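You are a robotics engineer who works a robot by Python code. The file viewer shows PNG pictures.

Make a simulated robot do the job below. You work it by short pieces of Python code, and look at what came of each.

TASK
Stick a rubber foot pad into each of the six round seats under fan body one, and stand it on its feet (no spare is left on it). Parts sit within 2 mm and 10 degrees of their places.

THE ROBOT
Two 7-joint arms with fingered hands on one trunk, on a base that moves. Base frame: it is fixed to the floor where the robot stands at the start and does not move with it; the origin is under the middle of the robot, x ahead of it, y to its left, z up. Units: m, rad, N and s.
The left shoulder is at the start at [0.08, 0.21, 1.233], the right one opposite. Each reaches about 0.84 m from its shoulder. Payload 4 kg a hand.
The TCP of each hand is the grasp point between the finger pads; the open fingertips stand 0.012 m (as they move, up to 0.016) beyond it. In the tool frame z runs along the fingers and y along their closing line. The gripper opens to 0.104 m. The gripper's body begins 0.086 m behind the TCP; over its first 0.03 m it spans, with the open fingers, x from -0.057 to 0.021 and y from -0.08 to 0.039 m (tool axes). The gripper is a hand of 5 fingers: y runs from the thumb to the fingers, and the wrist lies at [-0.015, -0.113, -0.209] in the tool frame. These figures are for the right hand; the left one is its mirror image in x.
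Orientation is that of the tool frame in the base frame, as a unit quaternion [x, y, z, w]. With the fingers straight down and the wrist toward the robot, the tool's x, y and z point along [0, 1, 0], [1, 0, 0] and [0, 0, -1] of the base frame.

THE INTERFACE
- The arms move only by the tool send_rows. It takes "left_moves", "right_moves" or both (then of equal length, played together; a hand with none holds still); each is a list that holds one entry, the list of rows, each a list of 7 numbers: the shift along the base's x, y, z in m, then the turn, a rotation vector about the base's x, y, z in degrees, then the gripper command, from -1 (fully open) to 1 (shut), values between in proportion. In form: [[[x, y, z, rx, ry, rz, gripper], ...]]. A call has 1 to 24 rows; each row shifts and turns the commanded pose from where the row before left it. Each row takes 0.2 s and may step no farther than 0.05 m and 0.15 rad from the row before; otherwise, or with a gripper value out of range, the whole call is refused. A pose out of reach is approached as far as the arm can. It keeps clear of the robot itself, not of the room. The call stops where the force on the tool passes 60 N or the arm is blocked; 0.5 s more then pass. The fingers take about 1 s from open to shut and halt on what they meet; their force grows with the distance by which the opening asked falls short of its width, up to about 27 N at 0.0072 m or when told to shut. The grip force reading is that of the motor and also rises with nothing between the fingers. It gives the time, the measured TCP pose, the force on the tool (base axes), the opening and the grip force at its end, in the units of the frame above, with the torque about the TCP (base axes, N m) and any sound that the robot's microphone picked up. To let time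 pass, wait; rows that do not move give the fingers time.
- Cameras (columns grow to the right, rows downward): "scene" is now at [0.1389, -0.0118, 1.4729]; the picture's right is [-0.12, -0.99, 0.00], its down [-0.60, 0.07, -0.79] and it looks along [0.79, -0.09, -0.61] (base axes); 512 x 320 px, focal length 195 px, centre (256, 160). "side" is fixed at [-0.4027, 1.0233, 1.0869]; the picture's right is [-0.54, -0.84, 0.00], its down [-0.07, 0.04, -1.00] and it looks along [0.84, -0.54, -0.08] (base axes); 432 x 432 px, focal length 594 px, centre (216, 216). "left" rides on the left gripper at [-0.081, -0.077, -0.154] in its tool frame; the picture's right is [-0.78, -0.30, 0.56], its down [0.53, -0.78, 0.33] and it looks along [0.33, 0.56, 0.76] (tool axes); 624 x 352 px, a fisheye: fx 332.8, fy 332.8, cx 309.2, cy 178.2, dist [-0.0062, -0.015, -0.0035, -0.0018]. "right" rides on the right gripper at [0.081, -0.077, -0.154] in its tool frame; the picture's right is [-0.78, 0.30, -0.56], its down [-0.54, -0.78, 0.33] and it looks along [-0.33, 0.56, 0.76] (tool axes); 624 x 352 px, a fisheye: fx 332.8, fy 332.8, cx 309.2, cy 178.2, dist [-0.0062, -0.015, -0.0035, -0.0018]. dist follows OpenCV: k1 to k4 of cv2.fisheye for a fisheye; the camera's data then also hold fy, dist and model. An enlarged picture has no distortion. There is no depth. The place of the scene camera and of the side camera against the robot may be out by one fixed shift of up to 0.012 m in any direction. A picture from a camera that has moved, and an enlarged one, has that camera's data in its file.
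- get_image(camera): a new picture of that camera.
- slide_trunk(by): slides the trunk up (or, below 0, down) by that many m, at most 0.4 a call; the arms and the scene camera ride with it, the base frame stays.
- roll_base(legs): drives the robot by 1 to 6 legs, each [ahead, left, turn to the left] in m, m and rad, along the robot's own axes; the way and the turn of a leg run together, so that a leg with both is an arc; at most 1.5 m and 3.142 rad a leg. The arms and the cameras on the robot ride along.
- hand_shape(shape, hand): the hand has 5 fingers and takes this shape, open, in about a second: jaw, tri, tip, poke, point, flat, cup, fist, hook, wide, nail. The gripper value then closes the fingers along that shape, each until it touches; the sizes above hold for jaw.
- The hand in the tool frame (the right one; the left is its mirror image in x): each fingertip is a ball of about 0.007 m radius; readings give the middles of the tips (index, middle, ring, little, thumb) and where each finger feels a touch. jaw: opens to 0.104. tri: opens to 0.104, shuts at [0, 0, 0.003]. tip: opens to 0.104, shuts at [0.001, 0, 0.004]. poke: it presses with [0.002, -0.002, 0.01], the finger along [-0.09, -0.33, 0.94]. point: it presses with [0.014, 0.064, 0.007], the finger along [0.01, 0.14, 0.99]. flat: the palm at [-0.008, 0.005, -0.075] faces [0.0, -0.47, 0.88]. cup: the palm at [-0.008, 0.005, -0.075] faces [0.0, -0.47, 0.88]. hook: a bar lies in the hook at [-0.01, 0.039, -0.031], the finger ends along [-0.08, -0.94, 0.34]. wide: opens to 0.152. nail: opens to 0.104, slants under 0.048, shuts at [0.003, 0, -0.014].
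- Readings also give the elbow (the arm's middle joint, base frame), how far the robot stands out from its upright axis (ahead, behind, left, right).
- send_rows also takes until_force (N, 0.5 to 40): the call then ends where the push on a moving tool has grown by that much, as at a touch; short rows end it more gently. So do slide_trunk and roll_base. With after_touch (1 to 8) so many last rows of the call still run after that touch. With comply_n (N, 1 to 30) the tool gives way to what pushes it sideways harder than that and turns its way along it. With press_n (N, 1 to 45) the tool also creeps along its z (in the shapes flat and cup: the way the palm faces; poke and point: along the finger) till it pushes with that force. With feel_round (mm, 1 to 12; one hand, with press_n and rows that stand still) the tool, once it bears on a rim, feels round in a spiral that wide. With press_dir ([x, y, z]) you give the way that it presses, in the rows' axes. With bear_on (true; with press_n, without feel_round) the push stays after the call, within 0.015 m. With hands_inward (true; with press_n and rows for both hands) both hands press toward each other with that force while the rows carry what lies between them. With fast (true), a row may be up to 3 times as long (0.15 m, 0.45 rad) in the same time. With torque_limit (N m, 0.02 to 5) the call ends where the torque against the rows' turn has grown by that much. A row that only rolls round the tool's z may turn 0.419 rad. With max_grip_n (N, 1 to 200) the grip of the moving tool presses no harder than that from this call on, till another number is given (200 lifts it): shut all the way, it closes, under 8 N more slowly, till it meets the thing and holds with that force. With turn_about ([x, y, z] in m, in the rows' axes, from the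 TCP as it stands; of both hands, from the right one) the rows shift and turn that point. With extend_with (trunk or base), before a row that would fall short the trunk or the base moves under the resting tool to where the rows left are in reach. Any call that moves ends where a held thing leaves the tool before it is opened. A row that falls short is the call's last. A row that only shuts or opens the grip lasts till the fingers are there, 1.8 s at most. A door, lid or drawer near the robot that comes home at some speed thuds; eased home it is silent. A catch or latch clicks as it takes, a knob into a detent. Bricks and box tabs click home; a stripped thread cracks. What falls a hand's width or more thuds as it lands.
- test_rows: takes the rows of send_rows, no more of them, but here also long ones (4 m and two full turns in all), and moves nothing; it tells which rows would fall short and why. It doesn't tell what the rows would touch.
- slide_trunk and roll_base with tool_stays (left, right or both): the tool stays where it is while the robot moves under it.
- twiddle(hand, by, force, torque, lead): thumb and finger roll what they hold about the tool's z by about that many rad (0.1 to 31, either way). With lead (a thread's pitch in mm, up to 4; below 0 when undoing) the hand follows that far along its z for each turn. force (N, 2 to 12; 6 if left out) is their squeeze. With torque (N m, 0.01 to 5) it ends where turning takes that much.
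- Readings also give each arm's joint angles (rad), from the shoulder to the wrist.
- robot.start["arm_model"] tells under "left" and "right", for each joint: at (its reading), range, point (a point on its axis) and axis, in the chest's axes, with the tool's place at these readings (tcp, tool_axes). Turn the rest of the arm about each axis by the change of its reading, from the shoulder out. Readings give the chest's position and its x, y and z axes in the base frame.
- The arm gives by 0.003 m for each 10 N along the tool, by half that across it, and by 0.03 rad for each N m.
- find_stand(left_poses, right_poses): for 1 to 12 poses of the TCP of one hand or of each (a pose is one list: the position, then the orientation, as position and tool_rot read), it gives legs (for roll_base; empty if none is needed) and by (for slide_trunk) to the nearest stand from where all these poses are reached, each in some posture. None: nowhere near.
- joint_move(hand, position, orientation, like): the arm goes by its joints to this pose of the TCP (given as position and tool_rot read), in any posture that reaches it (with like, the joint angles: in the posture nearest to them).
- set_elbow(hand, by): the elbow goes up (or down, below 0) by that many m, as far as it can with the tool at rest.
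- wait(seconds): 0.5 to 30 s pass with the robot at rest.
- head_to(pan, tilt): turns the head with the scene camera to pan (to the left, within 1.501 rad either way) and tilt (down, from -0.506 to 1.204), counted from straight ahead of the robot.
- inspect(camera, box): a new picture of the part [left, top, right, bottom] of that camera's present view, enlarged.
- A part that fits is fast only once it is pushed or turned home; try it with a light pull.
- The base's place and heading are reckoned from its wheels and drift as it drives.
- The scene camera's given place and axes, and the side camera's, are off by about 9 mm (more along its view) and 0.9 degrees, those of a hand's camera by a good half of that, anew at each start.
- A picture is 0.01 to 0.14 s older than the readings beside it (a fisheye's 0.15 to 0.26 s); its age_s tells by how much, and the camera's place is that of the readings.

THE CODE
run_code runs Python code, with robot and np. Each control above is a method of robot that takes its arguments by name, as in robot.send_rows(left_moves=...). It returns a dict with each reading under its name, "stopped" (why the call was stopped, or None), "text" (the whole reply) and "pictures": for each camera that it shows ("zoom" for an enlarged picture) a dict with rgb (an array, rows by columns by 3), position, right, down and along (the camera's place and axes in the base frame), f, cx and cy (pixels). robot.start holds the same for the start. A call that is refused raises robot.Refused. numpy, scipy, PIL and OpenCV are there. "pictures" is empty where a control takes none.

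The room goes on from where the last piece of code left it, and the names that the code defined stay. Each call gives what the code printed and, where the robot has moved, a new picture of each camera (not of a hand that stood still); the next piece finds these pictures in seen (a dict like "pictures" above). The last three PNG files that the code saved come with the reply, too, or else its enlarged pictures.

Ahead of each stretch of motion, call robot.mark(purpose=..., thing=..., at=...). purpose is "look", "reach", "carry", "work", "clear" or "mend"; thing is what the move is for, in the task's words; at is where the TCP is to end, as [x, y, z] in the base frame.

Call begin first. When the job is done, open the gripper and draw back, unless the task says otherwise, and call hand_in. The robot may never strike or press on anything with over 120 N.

Request:
begin()

```text
The code runs in /workdir/runs/start0.
clock: 0.0
left_position: [0.4497, 0.2631, 1.0315]
left_tool_rot: [0.707, 0.707, -0.001, -0.001]
left_wrist_force: [-0.4, -0.2, 0.2]
left_ft_torque: [-0.02, 0.02, 0.0]
left_opening: 0.1034
left_grip_force: 0.1
left_shape: jaw
left_fingertips: [[-0.0065, 0.0589, 0.0026], [0.0114, 0.0589, 0.0034], [0.0274, 0.06, -0.0004], [0.0428, 0.0568, -0.0192], [-0.0001, -0.0587, 0.0018]]
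left_joint angles: [0.335, 0.55, -0.086, 2.107, 0.213, -2.012, -0.093]
left_elbow: [0.2114, 0.2578, 0.9681]
right_position: [0.4614, -0.1502, 0.9441]
right_tool_rot: [0.707, 0.707, -0.001, -0.001]
right_wrist_force: [-0.3, -0.6, -0.1]
right_ft_torque: [0.05, -0.02, -0.01]
right_opening: 0.1037
right_grip_force: 0.1
right_shape: jaw
right_fingertips: [[0.0055, 0.058, 0.0023], [-0.0104, 0.0586, 0.0039], [-0.0285, 0.0586, 0.0008], [-0.0428, 0.056, -0.0194], [-0.0001, -0.0591, 0.002]]
right_joint angles: [-0.103, 0.271, -0.073, 2.039, -0.089, -1.67, 0.141]
right_elbow: [0.1389, -0.2057, 0.9429]
trunk travel left (down, up): [-0.608, 0.232]
robot x, y, heading: [-0.001, 0.0016, 0.002]
stands out: [0.537, 0.27, 0.325, 0.28]
chest position: [0.0023, 0.0012, 1.2322]
chest axes: [[1.0, 0.0, -0.0021], [0.0, 1.0, -0.0003], [0.0021, 0.0003, 1.0]]
head pan, tilt: [-0.115, 0.653]
at 0 s; pictures: scene, right, left, side
```

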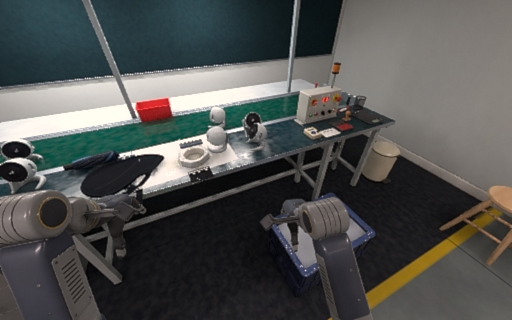

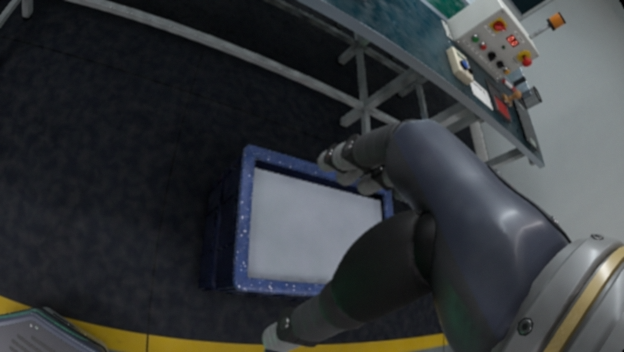

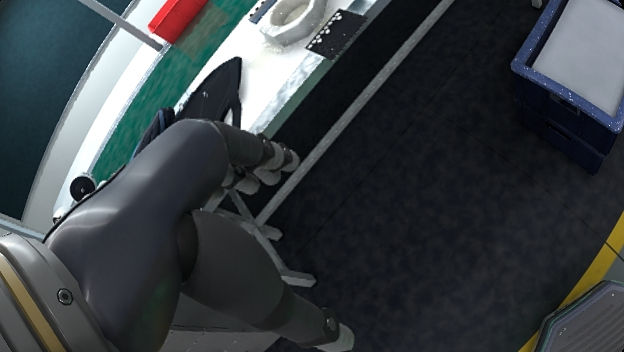

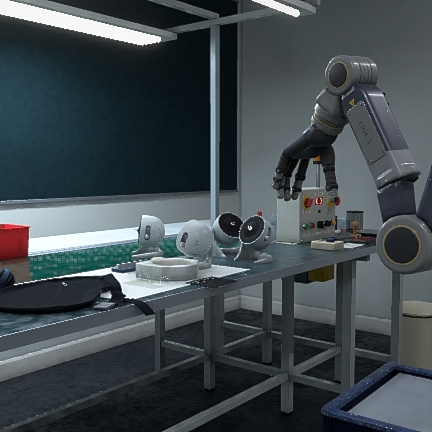

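```python
r=robot.inspect(camera="scene", box=[160,95,280,195])
from PIL import Image
def save(p,name):
    Image.fromarray(np.array(p['rgb']).astype('uint8')).save(name)
save(r['pictures']['zoom'],'a.png')
print({k:v for k,v in r['pictures']['zoom'].items() if k!='rgb'}, np.array(r['pictures']['zoom']['rgb']).shape)
r=robot.inspect(camera="side", box=[100,195,290,315])
save(r['pictures']['zoom'],'b.png')
r=robot.inspect(camera="left", box=[230,0,400,90])
save(r['pictures']['zoom'],'c.png')
print(robot.start.keys())
print(robot.start['arm_model'])
```

```text
{'position': array([ 0.1389, -0.0118,  1.4729]), 'right': array([-1.152e-01, -9.933e-01,  6.000e-04]), 'down': array([-0.6049,  0.0697, -0.7932]), 'along': array([ 0.7879, -0.0917, -0.6089]), 'f': 623.5, 'cx': 371.2, 'cy': 208.0, 'age_s': 0.107} (320, 512, 3)
dict_keys(['stopped', 'text', 'clock', 'left_position', 'left_tool_rot', 'left_wrist_force', 'left_ft_torque', 'left_opening', 'left_grip_force', 'left_shape', 'left_fingertips', 'left_joint angles', 'left_elbow', 'right_position', 'right_tool_rot', 'right_wrist_force', 'right_ft_torque', 'right_opening', 'right_grip_force', 'right_shape', 'right_fingertips', 'right_joint angles', 'right_elbow', 'trunk travel left (down, up)', 'robot x, y, heading', 'stands out', 'chest position', 'chest axes', 'head pan, tilt', 'pictures', 'arm_model'])
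{'left': {'at': [0.33475, 0.55048, -0.08465, 2.10696, 0.21363, -2.01236, -0.09233], 'range': [[-1.8675, 1.8675], [-1.15192, 2.16421], [-2.56563, 2.56563], [0.03491, 2.56563], [-2.86234, 2.86234], [-2.00713, 2.00713], [-3.00197, 3.00197]], 'point': [[0.0772, 0.2096, 0.0703], [0.0774, 0.2096, 0.0003], [0.122, 0.2251, -0.0763], [0.2096, 0.2573, -0.2655], [0.2366, 0.2602, -0.1713], [0.3303, 0.2772, 0.0092], [0.3726, 0.2772, -0.0466]], 'axis': [[-0.0021, -0.0003, 1.0], [0.3285, -0.9445, 0.0004], [-0.4959, -0.1721, 0.8512], [0.2593, -0.9648, -0.044], [-0.4591, -0.0831, -0.8845], [0.0734, -0.9958, 0.0554], [-0.6043, -0.0002, 0.7967]], 'slides': [False, False, False, False, False, False, False], 'tcp': [0.4444, 0.2622, -0.1997], 'tool_axes': [[0.0001, 1.0, 0.0003], [1.0, -0.0001, 0.0031], [0.0031, 0.0003, -1.0]]}, 'right': {'at': [-0.10315, 0.27122, -0.07278, 2.0382, -0.08866, -1.66976, 0.14155], 'range': [[-1.8675, 1.8675], [-1.15192, 2.16421], [-2.56563, 2.56563], [0.03491, 2.56563], [-2.86234, 2.86234], [-2.00713, 2.00713], [-3.00197, 3.00197]], 'point': [[0.0772, -0.2104, 0.0702], [0.0774, -0.2104, 0.0002], [0.1015, -0.2079, -0.0865], [0.139, -0.2055, -0.2941], [0.1952, -0.194, -0.2146], [0.3432, -0.1654, -0.077], [0.3855, -0.1654, -0.1328]], 'axis': [[0.0021, 0.0003, -1.0], [0.1029, -0.9947, -0.0001], [0.2685, 0.0279, -0.9629], [0.1723, -0.9849, 0.0195], [0.7251, 0.1402, 0.6742], [0.1126, -0.99, 0.0849], [0.6044, 0.0004, -0.7967]], 'slides': [False, False, False, False, False, False, False], 'tcp': [0.4573, -0.1503, -0.2859], 'tool_axes': [[-0.0001, 1.0, 0.0004], [1.0, 0.0001, 0.0032], [0.0032, 0.0004, -1.0]]}}
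at 0 s; pictures: a.png, b.png, c.png
```

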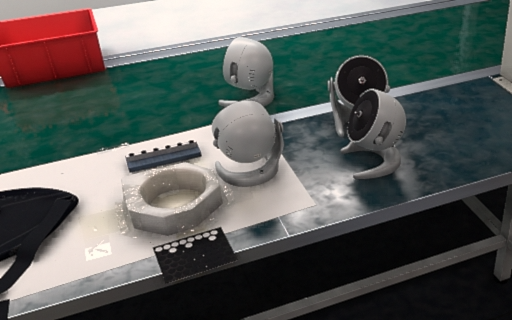

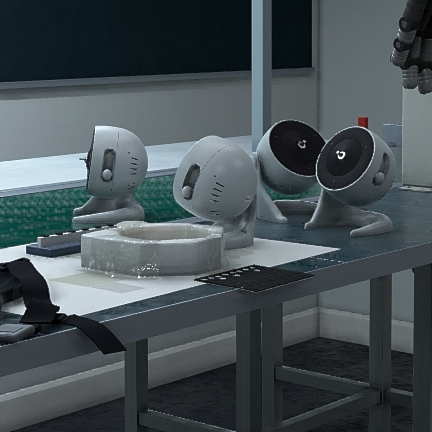

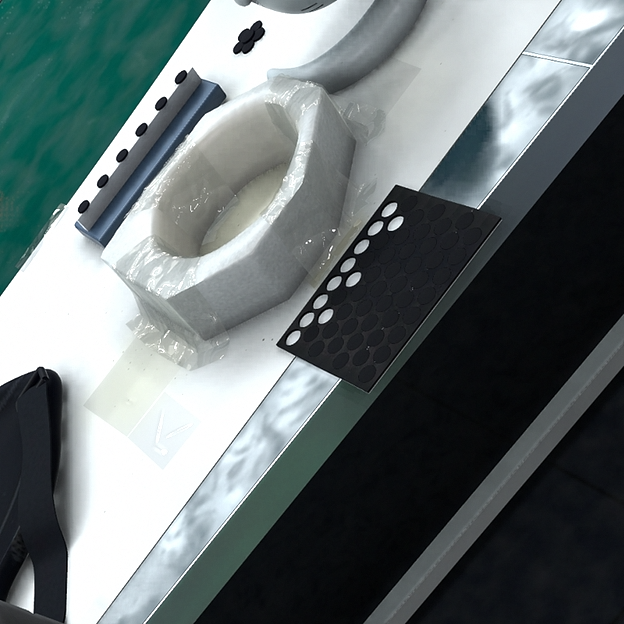

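```python
def zoom(cam,box,name):
    r=robot.inspect(camera=cam, box=box)
    p=r['pictures']['zoom']; save(p,name); return p
z1=zoom("scene",[172,120,236,160],'a.png')
z2=zoom("side",[160,210,232,282],'b.png')
z3=zoom("side",[105,225,177,297],'c.png')
```

```text
at 0 s; pictures: a.png, b.png, c.png
```

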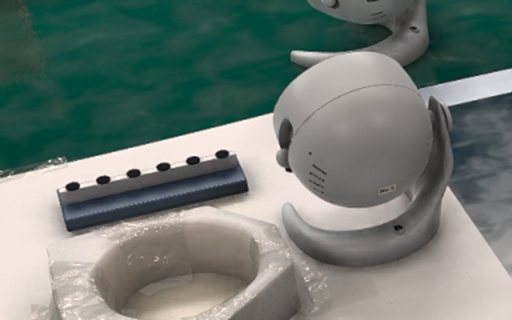

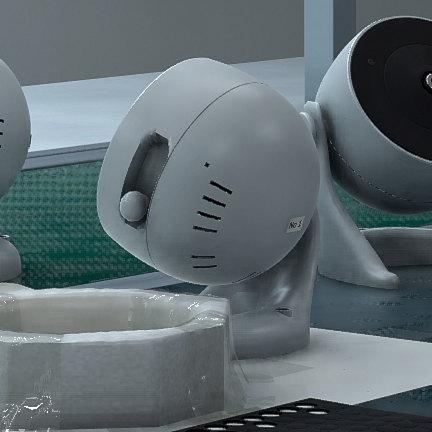

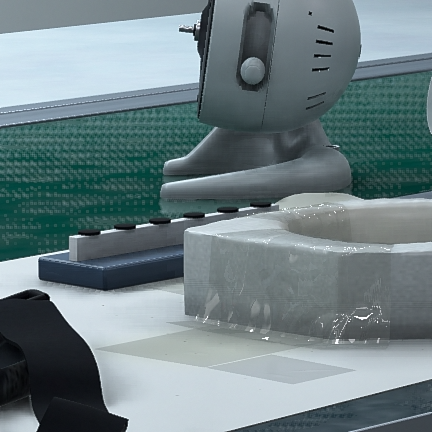

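```python
def ray(p,u,v):
    d=np.array(p['along'])+np.array(p['right'])*(u-p['cx'])/p['f']+np.array(p['down'])*(v-p['cy'])/p.get('fy',p['f'])
    return np.array(p['position'],float), d/np.linalg.norm(d)
def tri(*obs):
    A=np.zeros((3,3));b=np.zeros(3);rs=[]
    for p,u,v in obs:
        o,d=ray(p,u,v);M=np.eye(3)-np.outer(d,d);A+=M;b+=M@o;rs.append((o,M))
    x=np.linalg.solve(A,b)
    return x.round(4),[round(float(np.linalg.norm(M@(x-o))),4) for o,M in rs]
def onz(p,u,v,z):
    o,d=ray(p,u,v); return (o+d*(z-o[2])/d[2]).round(4)
def proj(p,X):
    d=np.array(X)-np.array(p['position']);z=d@np.array(p['along'])
    return np.array([p['cx']+p['f']*(d@np.array(p['right']))/z,p['cy']+p['f']*(d@np.array(p['down']))/z]).round(1)
zl=zoom("left",[230,0,400,90],'c.png')
print({k:v for k,v in zl.items() if k!='rgb'})
S=[(72,186),(103,180),(133,174),(163,166),(193,160),(222,154)]
D=[(89,233),(125,227),(160,220),(194,215),(228,210),(261,205)]
L=[(84,207),(103,181),(122,155),(141,129),(161,103),(181,77)]
for s,d,l in zip(S,D,L):
    print(tri((z1,*s),(z3,*d)),tri((z1,*s),(z3,*d),(zl,*l)))
print('label',tri((z1,388,190),(z2,296,224)))
print('knob',tri((z1,282,157),(z2,132,205)))
print('rail base corner',tri((z1,68,231),(z3,103,290),(zl,104,249)))
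za=zoom("scene",[130,90,290,190],'a.png')
zb=zoom("scene",[196,120,244,156],'b.png')
```

```text
{'position': array([0.3732, 0.1835, 1.186 ]), 'right': array([-0.2969, -0.7759, -0.5566]), 'down': array([-0.7769,  0.5352, -0.3318]), 'along': array([ 0.5553,  0.3339, -0.7617]), 'f': 1068.6, 'cx': 289.1, 'cy': 785.2, 'age_s': 0.213}
(array([1.2096, 0.3301, 0.81  ]), [0.0077, 0.0077]) (array([1.2037, 0.3334, 0.8093]), [0.0104, 0.0068, 0.0072])
(array([1.2162, 0.3079, 0.81  ]), [0.0075, 0.0075]) (array([1.2106, 0.3112, 0.8093]), [0.01, 0.0067, 0.007])
(array([1.2223, 0.286 , 0.8105]), [0.0071, 0.0071]) (array([1.217 , 0.2893, 0.8098]), [0.0096, 0.0065, 0.0068])
(array([1.2308, 0.2637, 0.8104]), [0.0077, 0.0077]) (array([1.2253, 0.2674, 0.8097]), [0.0103, 0.0071, 0.0073])
(array([1.2379, 0.2414, 0.8101]), [0.0077, 0.0077]) (array([1.2325, 0.2452, 0.8093]), [0.0102, 0.0071, 0.0074])
(array([1.2447, 0.2194, 0.81  ]), [0.0077, 0.0077]) (array([1.2394, 0.2232, 0.8091]), [0.0102, 0.0072, 0.0074])
label (array([1.1126, 0.0797, 0.8508]), [0.0069, 0.0069])
knob (array([1.1459, 0.1561, 0.863 ]), [0.0077, 0.0077])
rail base corner (array([1.1779, 0.3381, 0.7864]), [0.0092, 0.0077, 0.0069])
at 0 s; pictures: c.png, a.png, b.png
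```

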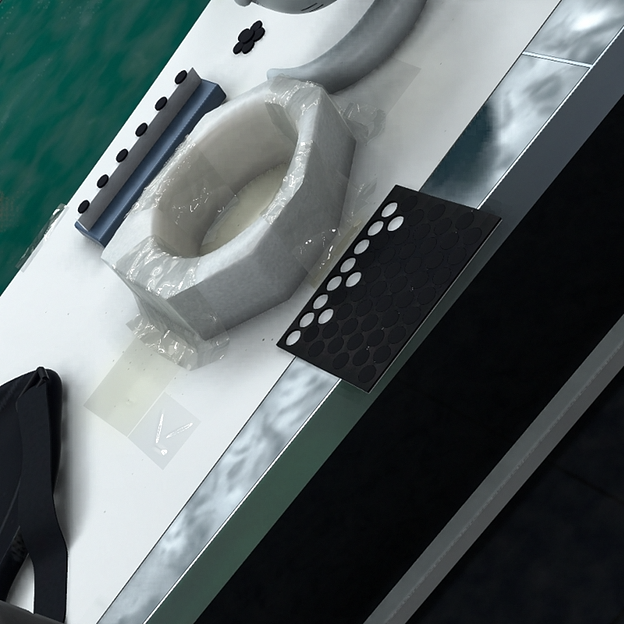

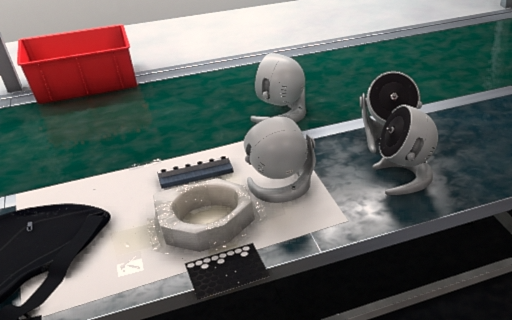

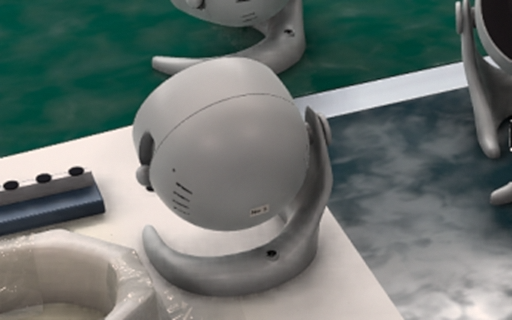

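```python
H=0.785
e=[onz(za,0,302,H),onz(za,320,252,H),onz(za,511,198,H)]
print(e)
e=[onz(za,40,318,H),onz(za,320,250,H),onz(za,511,198,H)]
print(e,[np.degrees(np.arctan2(*( (e[i]-e[2])[[0,1]]*[-1,1] ))) for i in range(2)])
print('left: edge',onz(zl,146,623,H),onz(zl,623,14,H))
print('sheet',[onz(za,*q,H) for q in [(185,264),(254,244),(270,277),(196,300)]])
print('sheet l',[onz(zl,*q,H) for q in [(277,347),(396,185),(502,218),(370,391)]])
print('nest top', [onz(za,*q,H+0.04) for q in [(172,205),(236,197),(203,184),(206,216)]])
print('base tip', onz(za,249,181,H+0.01), onz(za,285,202,H),onz(za,311,185,H))
print('paper',[onz(za,*q,H) for q in [(347,221),(300,130)]])
print('heap',onz(zl,249,37,H))
p0=robot.start['pictures']['scene']
print('bin',[onz(p0,*q,0.35) for q in [(270,228),(300,275),(375,234),(335,195)]])
a=zoom("scene",[0,100,256,260],'a.png')
b=zoom("scene",[240,160,496,320],'b.png')
c=zoom("side",[216,216,432,432],'c.png')
```

```text
[array([0.9027, 0.5313, 0.785 ]), array([0.9671, 0.0351, 0.785 ]), array([ 1.0867, -0.33  ,  0.785 ])]
[array([0.8598, 0.4577, 0.785 ]), array([0.9725, 0.0351, 0.785 ]), array([ 1.0867, -0.33  ,  0.785 ])] [np.float64(16.06924837415487), np.float64(17.369213923428834)]
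left: edge [0.8222 0.408  0.785 ] [0.9626 0.0137 0.785 ]
sheet [array([0.9617, 0.2596, 0.785 ]), array([1.002 , 0.1489, 0.785 ]), array([0.9129, 0.1168, 0.785 ]), array([0.8723, 0.2288, 0.785 ])]
sheet l [array([0.9412, 0.2633, 0.785 ]), array([0.9845, 0.1553, 0.785 ]), array([0.8963, 0.1232, 0.785 ]), array([0.8554, 0.2292, 0.785 ])]
nest top [array([1.0793, 0.2922, 0.825 ]), array([1.0915, 0.1817, 0.825 ]), array([1.1414, 0.2468, 0.825 ]), array([1.0391, 0.2279, 0.825 ])]
base tip [1.1883 0.1706 0.795 ] [1.1229 0.0997 0.785 ] [1.1753 0.0507 0.785 ]
paper [array([ 1.0497, -0.0146,  0.785 ]), array([1.4013, 0.0756, 0.785 ])]
heap [1.2489 0.1743 0.785 ]
bin [array([ 0.8598, -0.1877,  0.35  ]), array([ 0.5612, -0.2984,  0.35  ]), array([ 0.7411, -0.8409,  0.35  ]), array([ 1.0846, -0.7321,  0.35  ])]
at 0 s; pictures: a.png, b.png, c.png
```

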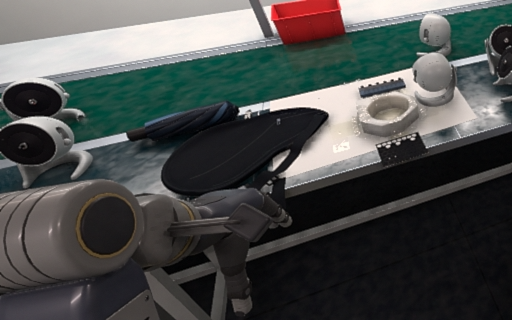

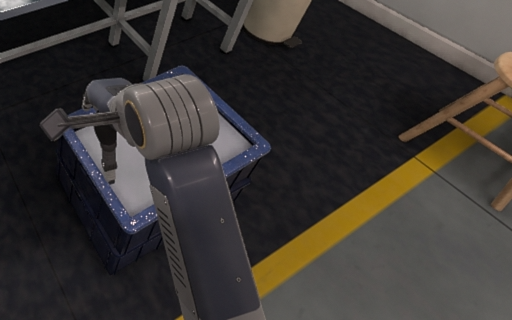

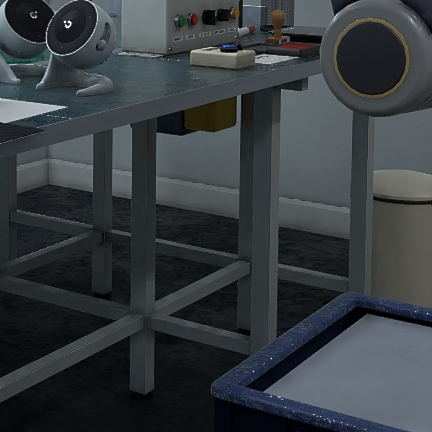

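```python
th=np.radians(18);U=np.array([np.cos(th),np.sin(th),0]);V=np.array([-np.sin(th),np.cos(th),0])
def uv(X): X=np.array(X);return np.array([X@U,X@V,X[2]]).round(3)
zr=zoom("right",[190,120,410,310],'a.png')
zs=zoom("scene",[100,150,356,310],'b.png')
x,e=tri((b,58,113),(c,212,385));print(x,e,uv(x))
x,e=tri((b,183,68),(c,350,293));print(x,e,uv(x))
print('bar joint',[ (uv(onz(c,145,322,z))) for z in (0.15,0.2,0.25,0.3)])
x,e=tri((b,162,35),(c,145,322));print(x,e,uv(x))
print(uv(onz(b,148,80,0)),uv(onz(c,142,398,0)),uv(onz(b,113,273,0)))
for k in ['left','right']:
    print({kk:v for kk,v in robot.start['pictures'][k].items() if kk!='rgb'})
```

```text
[ 0.9284 -0.2033  0.3529] [0.0171, 0.0171] [ 0.82  -0.48   0.353]
[ 1.0843 -0.708   0.3565] [0.0071, 0.0071] [ 0.812 -1.008  0.356]
bar joint [array([ 1.324, -1.116,  0.15 ]), array([ 1.25 , -0.998,  0.2  ]), array([ 1.176, -0.879,  0.25 ]), array([ 1.102, -0.761,  0.3  ])]
[ 1.6864 -0.8377  0.0523] [0.0952, 0.0952] [ 1.345 -1.318  0.052]
[ 1.051 -1.103  0.   ] [ 1.296 -1.061  0.   ] [ 0.44  -0.487  0.   ]
{'position': array([0.3732, 0.1835, 1.186 ]), 'right': array([-0.2969, -0.7759, -0.5566]), 'down': array([-0.7769,  0.5352, -0.3318]), 'along': array([ 0.5553,  0.3339, -0.7617]), 'f': 332.8, 'cx': 309.2, 'cy': 178.2, 'fy': 332.8, 'dist': array([-0.0062, -0.015 , -0.0035, -0.0018]), 'model': 'fisheye', 'age_s': 0.213}
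{'position': array([ 0.3845, -0.0691,  1.101 ]), 'right': array([ 0.2962, -0.7761,  0.5566]), 'down': array([-0.7772, -0.5346, -0.3319]), 'along': array([ 0.5551, -0.3343, -0.7617]), 'f': 332.8, 'cx': 309.2, 'cy': 178.2, 'fy': 332.8, 'dist': array([-0.0062, -0.015 , -0.0035, -0.0018]), 'model': 'fisheye', 'age_s': 0.231}
at 0 s; pictures: a.png, b.png
```

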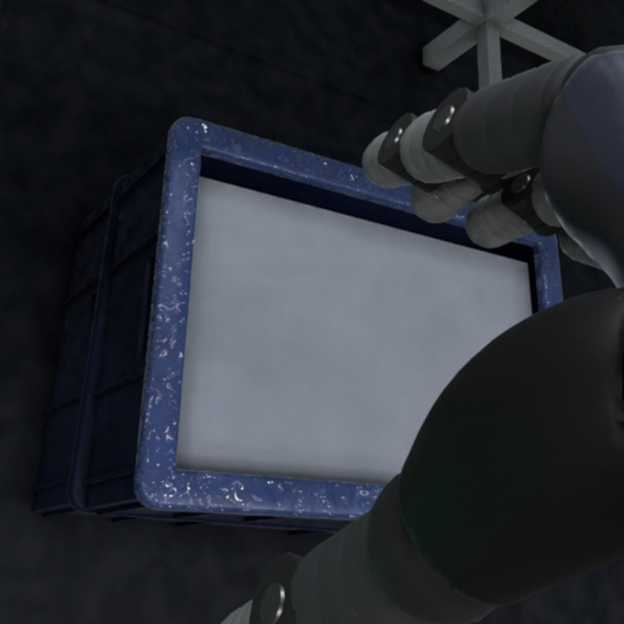

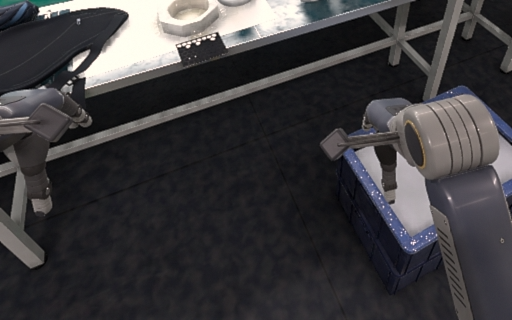

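```python
from scipy.spatial.transform import Rotation as Rot
from scipy.optimize import least_squares
AM=robot.start['arm_model']
def fk(side,q,full=False):
    m=AM[side];R=np.eye(3);t=np.zeros(3);pts=[]
    for i in range(7):
        a=np.array(m['axis'][i]);a=a/np.linalg.norm(a);p=np.array(m['point'][i])
        pts.append(R@p+t)
        Ri=Rot.from_rotvec(a*(q[i]-m['at'][i])).as_matrix()
        t=t+R@(p-Ri@p);R=R@Ri
    P=R@np.array(m['tcp'])+t;T=R@np.array(m['tool_axes']).T
    return (P,T,np.array(pts)) if full else (P,T)
def ik(side,P,T,q0,w=0.002):
    lo,hi=np.array(AM[side]['range']).T
    def f(q):
        p,t=fk(side,q)
        return np.r_[(p-P),0.2*Rot.from_matrix(t@T.T).as_rotvec(),w*(q-q0)]
    s=least_squares(f,np.clip(q0,lo+0.021,hi-0.021),bounds=(lo+0.02,hi-0.02))
    return s.x,np.linalg.norm(s.fun[:6])
def frame(z,y):
    z=np.array(z,float);z/=np.linalg.norm(z);y=np.array(y,float);y-=z*(y@z);y/=np.linalg.norm(y)
    return np.c_[np.cross(y,z),y,z]
def Rz(d): return Rot.from_euler('z',d,degrees=True).as_matrix()
def Ry(d): return Rot.from_euler('y',d,degrees=True).as_matrix()
def Rx(d): return Rot.from_euler('x',d,degrees=True).as_matrix()
DOWN=frame([0,0,-1],[1,0,0])
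np.set_printoptions(precision=4,suppress=True,linewidth=160)
# head centre
print('head',tri((zb,222,145),(z2,208,172)))
hc=tri((zb,222,145),(z2,208,172))[0];print(uv(hc))
qL=np.array(AM['left']['at']);qR=np.array(AM['right']['at'])
for su in (0.56,0.60,0.64):
  for cz in (1.232,1.30):
    C=np.array([su,-0.11,cz]);print('stand',C)
    for nm,P,yaw in [('rail1',[1.248,-0.055,0.80],0),('rail6',[1.248,-0.171,0.80],0),('rail6',[1.248,-0.171,0.80],-25),('seat',[1.05,-0.22,1.01],-30)]:
        q,e=ik('left',np.array(P)-C,Rz(yaw)@DOWN,qL);print(' L',nm,q.round(2),round(e,4))
    for a in (45,60):
        T=Rz(10)@Ry(-(90-a))@DOWN
        q,e=ik('right',uv(hc)-C,T,qR);print(' R pick',a,q.round(2),round(e,4),(fk('right',q,1)[2][3]+C).round(2))
        T2=Rz(25)@Rx(180)@Ry(-(90-a))@DOWN
        for s in (1,-1):
            q0=q.copy();q0[6]+=s*1.5;q0[4]+=s*1.5
            q2,e=ik('right',np.array([1.08,-0.24,0.94])-C,T2,q0);print('   hold',q2.round(2),round(e,4),(fk('right',q2,1)[2][3]+C).round(2))
```

```text
head (array([1.1594, 0.1036, 0.8745]), [0.0073, 0.0073])
[ 1.135 -0.26   0.874]
stand [ 0.56  -0.11   1.232]
 L rail1 [-0.2   0.87 -0.25  0.59 -0.07 -0.85  0.45] 0.0001
 L rail6 [-0.46  1.16 -0.37  0.05 -0.1  -0.67  0.77] 0.0025
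 L rail6 [-0.38  1.14 -0.14  0.09  0.18 -0.59 -0.07] 0.0004
 L seat [-0.41  0.81 -0.37  1.52  0.13 -1.65  0.28] 0.0
 R pick 45 [-0.07 -0.02  0.05  1.55  0.94 -0.18 -0.96] 0.0005 [ 0.61 -0.32  0.93]
   hold [-0.13 -0.15  0.12  1.43  2.35 -0.6   0.78] 0.0 [ 0.57 -0.33  0.94]
   hold [-0.16 -0.15  0.14  1.43 -0.78  0.6  -2.37] 0.0 [ 0.57 -0.33  0.94]
 R pick 60 [-0.    0.09 -0.03  1.64  0.24 -0.58 -0.25] 0.0001 [ 0.64 -0.32  0.93]
   hold [ 0.02 -0.02 -0.05  1.12  2.68 -0.95  0.45] 0.0001 [ 0.61 -0.32  0.93]
   hold [-1.85 -0.36  1.22  1.12 -2.75 -0.94 -0.  ] 0.0004 [ 0.65 -0.43  0.95]
stand [ 0.56 -0.11  1.3 ]
 L rail1 [-0.24  0.95 -0.28  0.21 -0.1  -0.56  0.54] 0.0003
 L rail6 [-0.46  1.04 -0.42  0.05 -0.16 -0.51  0.9 ] 0.0263
 L rail6 [-0.39  1.04 -0.14  0.05  0.18 -0.39 -0.07] 0.0237
 L seat [-0.39  0.67 -0.4   1.48  0.09 -1.47  0.29] 0.0
 R pick 45 [-0.03 -0.    0.01  1.31 -0.89  0.19  0.86] 0.0003 [ 0.62 -0.32  1.  ]
   hold [-1.85 -0.48  1.    1.13  0.71  0.8   2.98] 0.0003 [ 0.66 -0.47  1.04]
   hold [-1.64 -0.34  1.07  1.13 -2.84 -0.72  0.05] 0.0002 [ 0.63 -0.43  1.02]
 R pick 60 [ 0.02  0.06 -0.06  1.44  0.37 -0.36 -0.4 ] 0.0001 [ 0.64 -0.32  1.  ]
   hold [-0.11  0.11  0.1   0.73  2.71 -1.19  0.33] 0.0001 [ 0.65 -0.32  1.  ]
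   hold [-1.85 -0.27  1.26  0.94 -2.84 -1.01  0.05] 0.0207 [ 0.64 -0.41  1.01]
stand [ 0.6   -0.11   1.232]
 L rail1 [-0.17  0.71 -0.27  0.87 -0.1  -0.97  0.46] 0.0001
 L rail6 [-0.42  0.92 -0.32  0.52 -0.17 -0.91  0.76] 0.0001
 L rail6 [-0.35  0.88 -0.22  0.58  0.15 -0.8   0.05] 0.0001
 L seat [-0.43  0.75 -0.41  1.65  0.1  -1.73  0.35] 0.0
 R pick 45 [-0.81 -0.2   0.64  1.67  0.16 -0.08 -0.04] 0.0003 [ 0.62 -0.37  0.94]
   hold [-0.29 -0.29  0.2   1.52  2.52 -0.59  0.65] 0.0001 [ 0.58 -0.35  0.95]
   hold [-0.3  -0.29  0.21  1.52 -0.61  0.58 -2.5 ] 0.0001 [ 0.58 -0.35  0.95]
 R pick 60 [-0.05 -0.05  0.01  1.77  0.23 -0.57 -0.25] 0.0001 [ 0.64 -0.32  0.93]
   hold [ 0.17 -0.15 -0.16  1.23  2.63 -0.98  0.46] 0.0001 [ 0.62 -0.31  0.94]
   hold [-1.85 -0.55  0.87  1.23 -2.32 -1.08 -0.26] 0.0002 [ 0.71 -0.48  0.98]
stand [ 0.6  -0.11  1.3 ]
 L rail1 [-0.21  0.72 -0.26  0.62 -0.14 -0.74  0.53] 0.0001
 L rail6 [-0.5   1.03 -0.42  0.06 -0.17 -0.59  0.92] 0.0005
 L rail6 [-0.4   0.97 -0.16  0.18  0.16 -0.5  -0.01] 0.0003
 L seat [-0.39  0.59 -0.45  1.62  0.05 -1.54  0.35] 0.0
 R pick 45 [-0.5  -0.14  0.4   1.42 -0.45  0.16  0.49] 0.0002 [ 0.62 -0.34  1.01]
   hold [-1.55 -0.46  0.78  1.23  0.6   0.79  2.98] 0.0001 [ 0.66 -0.47  1.04]
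   hold [-1.53 -0.45  0.78  1.23 -2.57 -0.79 -0.15] 0.0001 [ 0.66 -0.46  1.04]
 R pick 60 [-0.1  -0.07  0.06  1.56  0.36 -0.35 -0.39] 0.0001 [ 0.64 -0.32  1.  ]
   hold [-0.07 -0.02  0.03  0.86  2.75 -1.19  0.32] 0.0001 [ 0.65 -0.32  1.  ]
   hold [-1.85 -0.27  1.19  0.86 -2.8  -1.18  0.02] 0.0006 [ 0.68 -0.41  1.01]
stand [ 0.64  -0.11   1.232]
 L rail1 [-0.15  0.57 -0.3   1.09 -0.12 -1.05  0.48] 0.0
 L rail6 [-0.4   0.76 -0.35  0.8  -0.2  -1.03  0.78] 0.0001
 L rail6 [-0.32  0.72 -0.28  0.84  0.11 -0.91  0.12] 0.0001
 L seat [-0.46  0.69 -0.45  1.77  0.06 -1.8   0.41] 0.0
 R pick 45 [-0.52 -0.32  0.34  1.77 -0.02 -0.04  0.13] 0.0001 [ 0.62 -0.37  0.95]
   hold [ 0.08 -0.41 -0.03  1.6   2.34 -0.7   0.73] 0.0001 [ 0.58 -0.31  0.96]
   hold [ 0.06 -0.41 -0.02  1.6  -0.79  0.69 -2.42] 0.0001 [ 0.58 -0.31  0.96]
 R pick 60 [-0.12 -0.19  0.06  1.88  0.22 -0.54 -0.22] 0.0001 [ 0.64 -0.33  0.94]
   hold [ 0.27 -0.27 -0.2   1.31  2.56 -1.04  0.49] 0.0001 [ 0.62 -0.3   0.95]
   hold [-1.65 -0.56  0.67  1.31 -2.35 -1.11 -0.3 ] 0.0001 [ 0.72 -0.49  0.99]
stand [ 0.64 -0.11  1.3 ]
 L rail1 [-0.18  0.56 -0.29  0.87 -0.17 -0.83  0.55] 0.0001
 L rail6 [-0.45  0.78 -0.35  0.52 -0.25 -0.81  0.89] 0.0001
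 L rail6 [-0.37  0.74 -0.25  0.59  0.11 -0.67  0.11] 0.0001
 L seat [-0.41  0.52 -0.51  1.74  0.   -1.6   0.41] 0.0
 R pick 45 [-0.37 -0.27  0.23  1.52 -0.21  0.18  0.26] 0.0001 [ 0.62 -0.35  1.02]
   hold [-1.41 -0.52  0.57  1.3   0.68  0.86  2.89] 0.0001 [ 0.68 -0.48  1.05]
   hold [ 0.25 -0.32 -0.12  1.3  -0.76  0.89 -2.56] 0.0001 [ 0.61 -0.29  1.02]
 R pick 60 [-0.26 -0.21  0.17  1.67  0.29 -0.31 -0.28] 0.0001 [ 0.64 -0.34  1.01]
   hold [-0.02 -0.14 -0.02  0.96  2.75 -1.21  0.31] 0.0001 [ 0.66 -0.32  1.01]
   hold [-1.85 -0.43  0.78  0.96 -2.38 -1.3  -0.2 ] 0.0002 [ 0.74 -0.46  1.03]
at 0 s; pictures: none, as the robot has not moved
```

```python
ST={'r':robot.start}
def upd(r):
    ST['r']=r
    if r.get('stopped'): print('STOPPED:',r['stopped'])
    return r
def pose(side):
    r=ST['r'];return np.array(r[side+'_position'],float),Rot.from_quat(r[side+'_tool_rot']).as_matrix()
def rows_between(P0,T0,P1,T1,g,n=None,step=0.035,rstep=0.12,ease=True):
    d=np.array(P1)-P0;rv=Rot.from_matrix(T1@T0.T).as_rotvec()
    if n is None:
        n=int(np.ceil(max(np.linalg.norm(d)/step,np.linalg.norm(rv)/rstep,1)))
        if ease and n>=3:n+=1
    w=np.ones(n)
    if ease and n>=4: w[0]=w[-1]=0.5
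    w/=w.sum()
    return [list(map(float,np.r_[d*k,np.degrees(rv)*k,g])) for k in w]
def send(side,rows,**kw):
    return upd(robot.send_rows(**{side+'_moves':[rows]},**kw))
def show(side):
    r=ST['r'];print(side,{k[len(side)+1:]:r[k] for k in r if k.startswith(side+'_')})
P0,T0=pose('right')
P1=np.array([0.40,-0.26,1.03]);T1=Ry(-30)@DOWN
rows=rows_between(P0,T0,P1,T1,-1)
print(robot.test_rows(right_moves=[rows])['text'])
robot.mark(purpose="reach",thing="fan body one",at=[1.06,-0.03,1.03])
send('right',rows)
upd(robot.hand_shape(shape="wide",hand="right"))
r=upd(robot.roll_base(legs=[[0.612,0.005,0.314]]))
print(r['text'])
```

```text
every row is in reach
right fingertips at the last pose, as now bent (base frame): [[0.451, -0.254, 1.058], [0.452, -0.271, 1.058], [0.45, -0.288, 1.061], [0.439, -0.303, 1.077], [0.349, -0.26, 1.0]]
clock: 7.3
left_position: [0.9587, 0.4859, 1.0315]
left_tool_rot: [0.59, 0.808, 0.0, 0.0]
left_wrist_force: [-0.6, 0.4, -0.3]
left_ft_torque: [-0.01, 0.01, 0.03]
left_opening: 0.1034
left_grip_force: 0.0
left_shape: jaw
left_fingertips: [[-0.0065, 0.0589, 0.0026], [0.0114, 0.0589, 0.0034], [0.0274, 0.06, -0.0004], [0.0428, 0.0568, -0.0192], [-0.0001, -0.0587, 0.0018]]
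left_joint angles: [0.335, 0.55, -0.084, 2.107, 0.213, -2.012, -0.093]
left_elbow: [0.7342, 0.409, 0.9678]
right_position: [1.0701, -0.0278, 1.031]
right_tool_rot: [0.571, 0.779, 0.209, 0.155]
right_wrist_force: [0.1, -0.5, 0.6]
right_ft_torque: [-0.05, 0.0, 0.02]
right_opening: 0.1516
right_grip_force: 0.0
right_shape: wide
right_fingertips: [[0.0067, 0.0815, -0.0145], [-0.0113, 0.0833, -0.0127], [-0.0281, 0.0844, -0.0168], [-0.0451, 0.0768, -0.0381], [-0.0004, -0.0842, -0.0149]]
right_joint angles: [0.232, -0.225, 0.253, 2.496, 0.501, -1.173, -0.351]
right_elbow: [0.6647, -0.0767, 0.944]
trunk travel left (down, up): [-0.608, 0.232]
robot x, y, heading: [0.6123, 0.0977, 0.311]
stands out: [0.523, 0.27, 0.325, 0.323]
chest position: [0.6128, 0.0998, 1.2333]
chest axes: [[0.9528, 0.3035, -0.0004], [-0.3035, 0.9528, -0.0001], [0.0004, 0.0003, 1.0]]
head pan, tilt: [-0.115, 0.653]
at 7 s; pictures: scene, right, left, side
```

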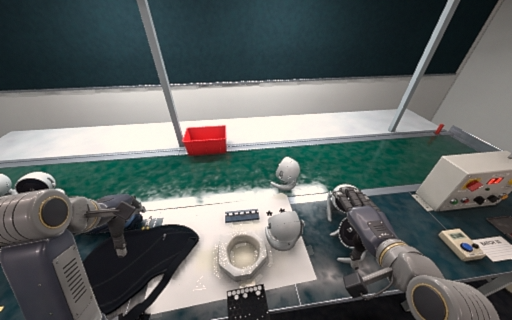

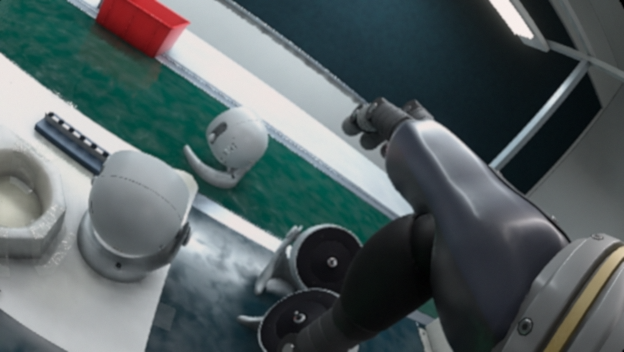

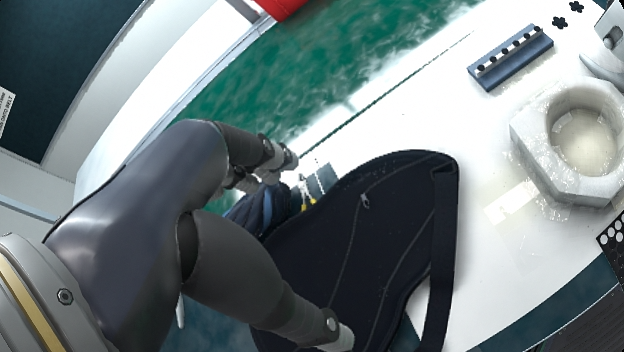

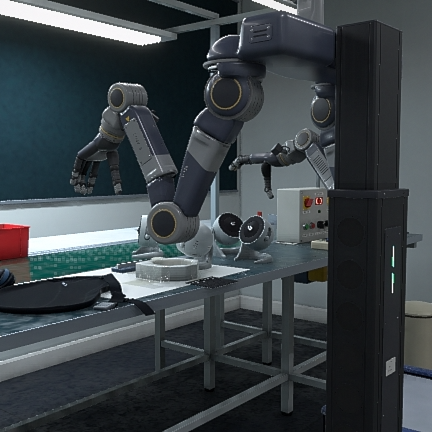

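```python
A1=zoom("scene",[245,200,325,255],'a.png')
A2=zoom("right",[60,140,210,290],'b.png')
A3=zoom("left",[450,0,624,174],'c.png')
for p in (A1,A2,A3): print({k:v for k,v in p.items() if k!='rgb'})
```

```text
{'position': array([0.7453, 0.1299, 1.4731]), 'right': array([ 0.1917, -0.9814,  0.0002]), 'down': array([-0.5963, -0.1166, -0.7942]), 'along': array([ 0.7795,  0.1522, -0.6076]), 'f': 1133.7, 'cx': 87.3, 'cy': -232.7, 'age_s': 0.12}
{'position': array([0.9085, 0.0075, 1.125 ]), 'right': array([ 0.2089, -0.7471,  0.631 ]), 'down': array([-0.3214, -0.6619, -0.6772]), 'along': array([ 0.9236, -0.0613, -0.3784]), 'f': 901.7, 'cx': 902.2, 'cy': 175.1, 'age_s': 0.211}
{'position': array([0.9088, 0.3863, 1.1862]), 'right': array([-0.0459, -0.8298, -0.5563]), 'down': array([-0.9024,  0.2733, -0.3331]), 'along': array([ 0.4283,  0.4866, -0.7613]), 'f': 292.8, 'cx': -4.1, 'cy': 627.7, 'age_s': 0.226}
at 7 s; pictures: a.png, b.png, c.png
```

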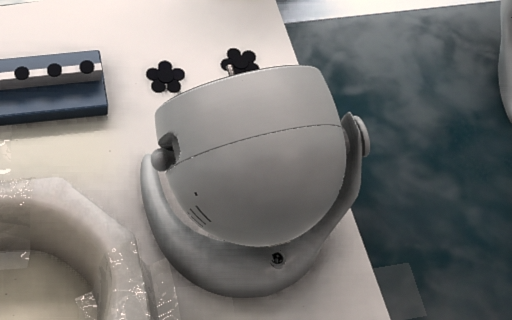

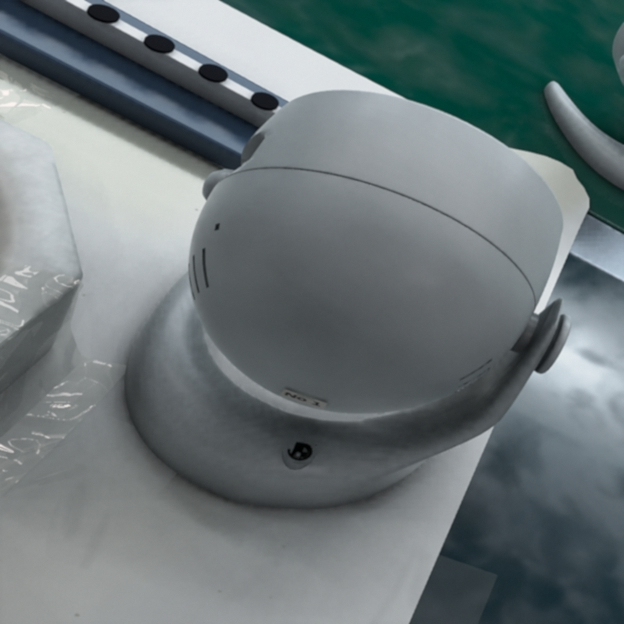

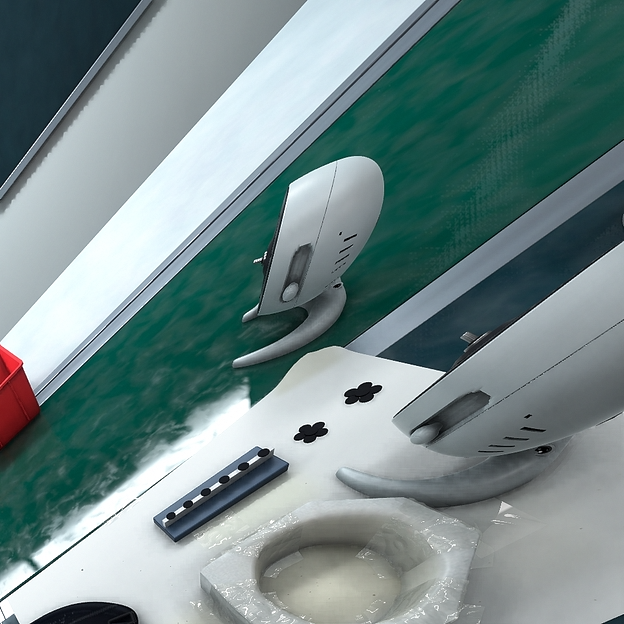

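```python
B1=zoom("scene",[220,200,284,226],'a.png')
B2=zoom("right",[30,105,110,175],'b.png')
B3=zoom("left",[466,15,556,95],'c.png')
```

```text
at 7 s; pictures: a.png, b.png, c.png
```

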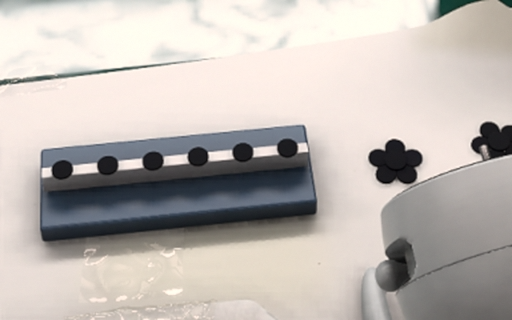

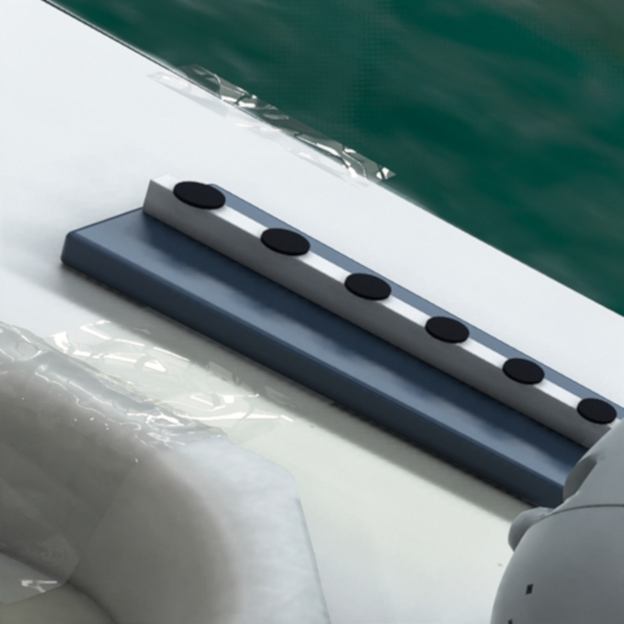

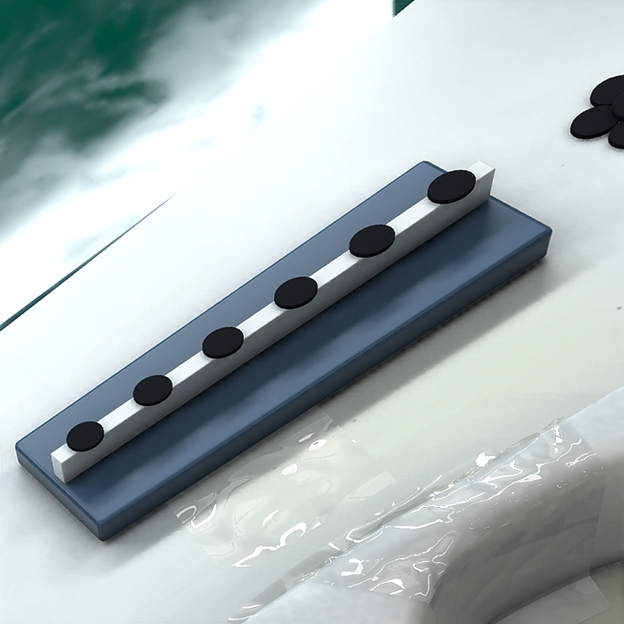

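```python
import cv2
def blob(p,u,v,rad=35,thr=None):
    im=np.array(p['rgb']).astype(float).mean(2)
    u=int(u);v=int(v)
    c0=np.median(im[v-2:v+3,u-2:u+3]); thr=c0+18 if thr is None else thr
    m=(im<thr).astype('uint8');yy,xx=np.mgrid[:im.shape[0],:im.shape[1]]
    m[(xx-u)**2+(yy-v)**2>rad**2]=0
    m=cv2.morphologyEx(m,cv2.MORPH_OPEN,np.ones((3,3),'uint8'))
    n,l=cv2.connectedComponents(m);mm=(l==l[v,u])
    return xx[mm].mean(),yy[mm].mean(),mm.sum()
OBS=[]
def meta(p): return {k:np.array(p[k],float) for k in ('position','right','down','along','f','cx','cy')}
def add(cam,p,name,u,v,s=1.0,grp=1): OBS.append((cam,meta(p),name,u,v,s,grp))
for cam,p,pts,rad in [('scene',B1,[(62,169),(107,165),(152,160),(198,156),(243,152),(287,148)],14),('right',B2,[(198,195),(285,241),(367,286),(447,329),(523,371),(597,410)],29),('left',B3,[(85,436),(152,389),(222,342),(295,292),(372,240),(451,186)],28)]:
    for i,(u,v) in enumerate(pts):
        x=blob(p,u,v,rad);print(cam,i,np.round(x,1));add(cam,p,'pad%d'%i,x[0],x[1],1.0)
add('scene',A1,'jack',277,259,2);add('right',A2,'jack',300,451,3);add('left',A3,'jack',544,450,3)
add('scene',A1,'led',196,193,1);add('right',A2,'led',217,227,1.5);add('left',A3,'led',528,417,1.5)
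add('scene',B1,'shaft',483,146,2);add('left',A3,'shaft',464,336,2)
add('scene',B1,'knob',391,275,2);add('left',A3,'knob',424,435,3)
add('scene',B1,'rb',42,241,2);add('right',B2,'rb',61,262,3);add('left',B3,'rb',104,542,3)
add('scene',B1,'rb2',317,213,2);add('left',B3,'rb2',546,256,3)
add('scene',B1,'rt',41,177,2);add('right',B2,'rt',149,179,2);add('left',B3,'rt',63,462,2)
add('scene',B1,'fl1',395,157,2);add('left',A3,'fl1',311,430,2)
CAL={'scene':np.zeros(6),'left':np.zeros(6),'right':np.zeros(6)}
def corr(cam,p,c=None):
    c=CAL[cam] if c is None else c
    M=np.c_[p['right'],p['down'],p['along']].astype(float)
    u_,_,vt=np.linalg.svd(M);M=u_@vt
    M2=M@Rot.from_rotvec(c[3:]).as_matrix()
    q=dict(p);q.update(position=np.array(p['position'])+M@c[:3],right=M2[:,0],down=M2[:,1],along=M2[:,2]);return q
def prj(p,X):
    d=np.array(X)-p['position'];z=d@p['along']
    return np.array([p['cx']+p['f']*(d@p['right'])/z,p['cy']+p['f']*(d@p['down'])/z]).T
PTS={}
KNOWN=[]  # (cam, meta, X, u, v, sigma_px)
def bundle(verbose=True):
    names=sorted({o[2] for o in OBS});cams=list(CAL)
    x0=np.r_[np.concatenate([CAL[c] for c in cams]),np.concatenate([PTS[n] if n in PTS else tri(*[(o[1],o[3],o[4]) for o in OBS if o[2]==n])[0] for n in names])]
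    sig={'scene':[.008,.008,.011,.01,.01,.01],'left':[.003,.003,.004,.006,.006,.006],'right':[.003,.003,.004,.006,.006,.006]}
    def f(x):
        C={c:x[6*i:6*i+6] for i,c in enumerate(cams)};P={n:x[18+3*i:21+3*i] for i,n in enumerate(names)}
        r=[(prj(corr(o[0],o[1],C[o[0]]),P[o[2]])-[o[3],o[4]])/o[5] for o in OBS]
        r+=[(prj(corr(o[0],o[1],C[o[0]]),o[2])-[o[3],o[4]])/o[5] for o in KNOWN]
        r+=[C[c]/sig[c] for c in cams]
        return np.concatenate(r)
    s=least_squares(f,x0,x_scale=0.001,loss='soft_l1',f_scale=2)
    for i,c in enumerate(cams):CAL[c]=s.x[6*i:6*i+6]
    for i,n in enumerate(names):PTS[n]=s.x[18+3*i:21+3*i]
    if verbose:
        print('rms',np.sqrt(np.mean(s.fun**2)),'max',np.abs(s.fun).max())
        for c in cams:print(c,CAL[c])
    return s
s=bundle()
for n in PTS:print(n,PTS[n],uv(PTS[n]))
```

```text
scene 0 [ 61.8 169.7 290. ]
scene 1 [107.3 165.4 291. ]
scene 2 [152.7 161.  287. ]
scene 3 [197.5 156.6 282. ]
scene 4 [242.5 152.4 277. ]
scene 5 [287.  148.1 279. ]
right 0 [198.8 195.4 995. ]
right 1 [284.5 242.  950. ]
right 2 [367.  286.7 885. ]
right 3 [446.5 329.8 821. ]
right 4 [522.7 371.3 781. ]
right 5 [596.1 411.1 725. ]
left 0 [ 84.9 436.2 853. ]
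left 1 [152.4 390.2 919. ]
left 2 [222.5 342.5 977. ]
left 3 [ 295.5  292.6 1044. ]
left 4 [ 371.8  240.7 1125. ]
left 5 [ 451.   186.7 1193. ]
rms 0.226616369546384 max 0.7872885327054693
scene [-0.0004  0.0063 -0.0012 -0.0025 -0.0016 -0.0034]
left [-0.0005 -0.002   0.0012 -0.0013  0.0002 -0.0033]
right [-0.0001  0.0004 -0.0025 -0.0009  0.0002  0.0023]
fl1 [1.2687 0.1744 0.7778] [ 1.261 -0.226  0.778]
jack [1.1308 0.0848 0.7949] [ 1.102 -0.269  0.795]
knob [1.149  0.1623 0.8508] [ 1.143 -0.201  0.851]
led [1.1151 0.1387 0.8746] [ 1.103 -0.213  0.875]
pad0 [1.2119 0.3415 0.7976] [ 1.258 -0.05   0.798]
pad1 [1.219  0.3191 0.7978] [ 1.258 -0.073  0.798]
pad2 [1.2262 0.2967 0.7979] [ 1.258 -0.097  0.798]
pad3 [1.2334 0.2743 0.7981] [ 1.258 -0.12   0.798]
pad4 [1.2406 0.2519 0.7982] [ 1.258 -0.144  0.798]
pad5 [1.2479 0.2295 0.7983] [ 1.258 -0.167  0.798]
rb [1.1849 0.3452 0.7726] [ 1.234 -0.038  0.773]
rb2 [1.2291 0.2097 0.7724] [ 1.234 -0.18   0.772]
rt [1.2053 0.3502 0.7972] [ 1.255 -0.039  0.797]
shaft [1.2042 0.1287 0.8805] [ 1.185 -0.25   0.88 ]
at 7 s; pictures: none, as the robot has not moved
```

```python
C1=zoom("scene",[254,207,318,253],'a.png')
C3=zoom("left",[570,0,624,84],'c.png')
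C2=zoom("right",[245,215,375,345],'b.png')
```

```text
at 7 s; pictures: a.png, c.png, b.png
```

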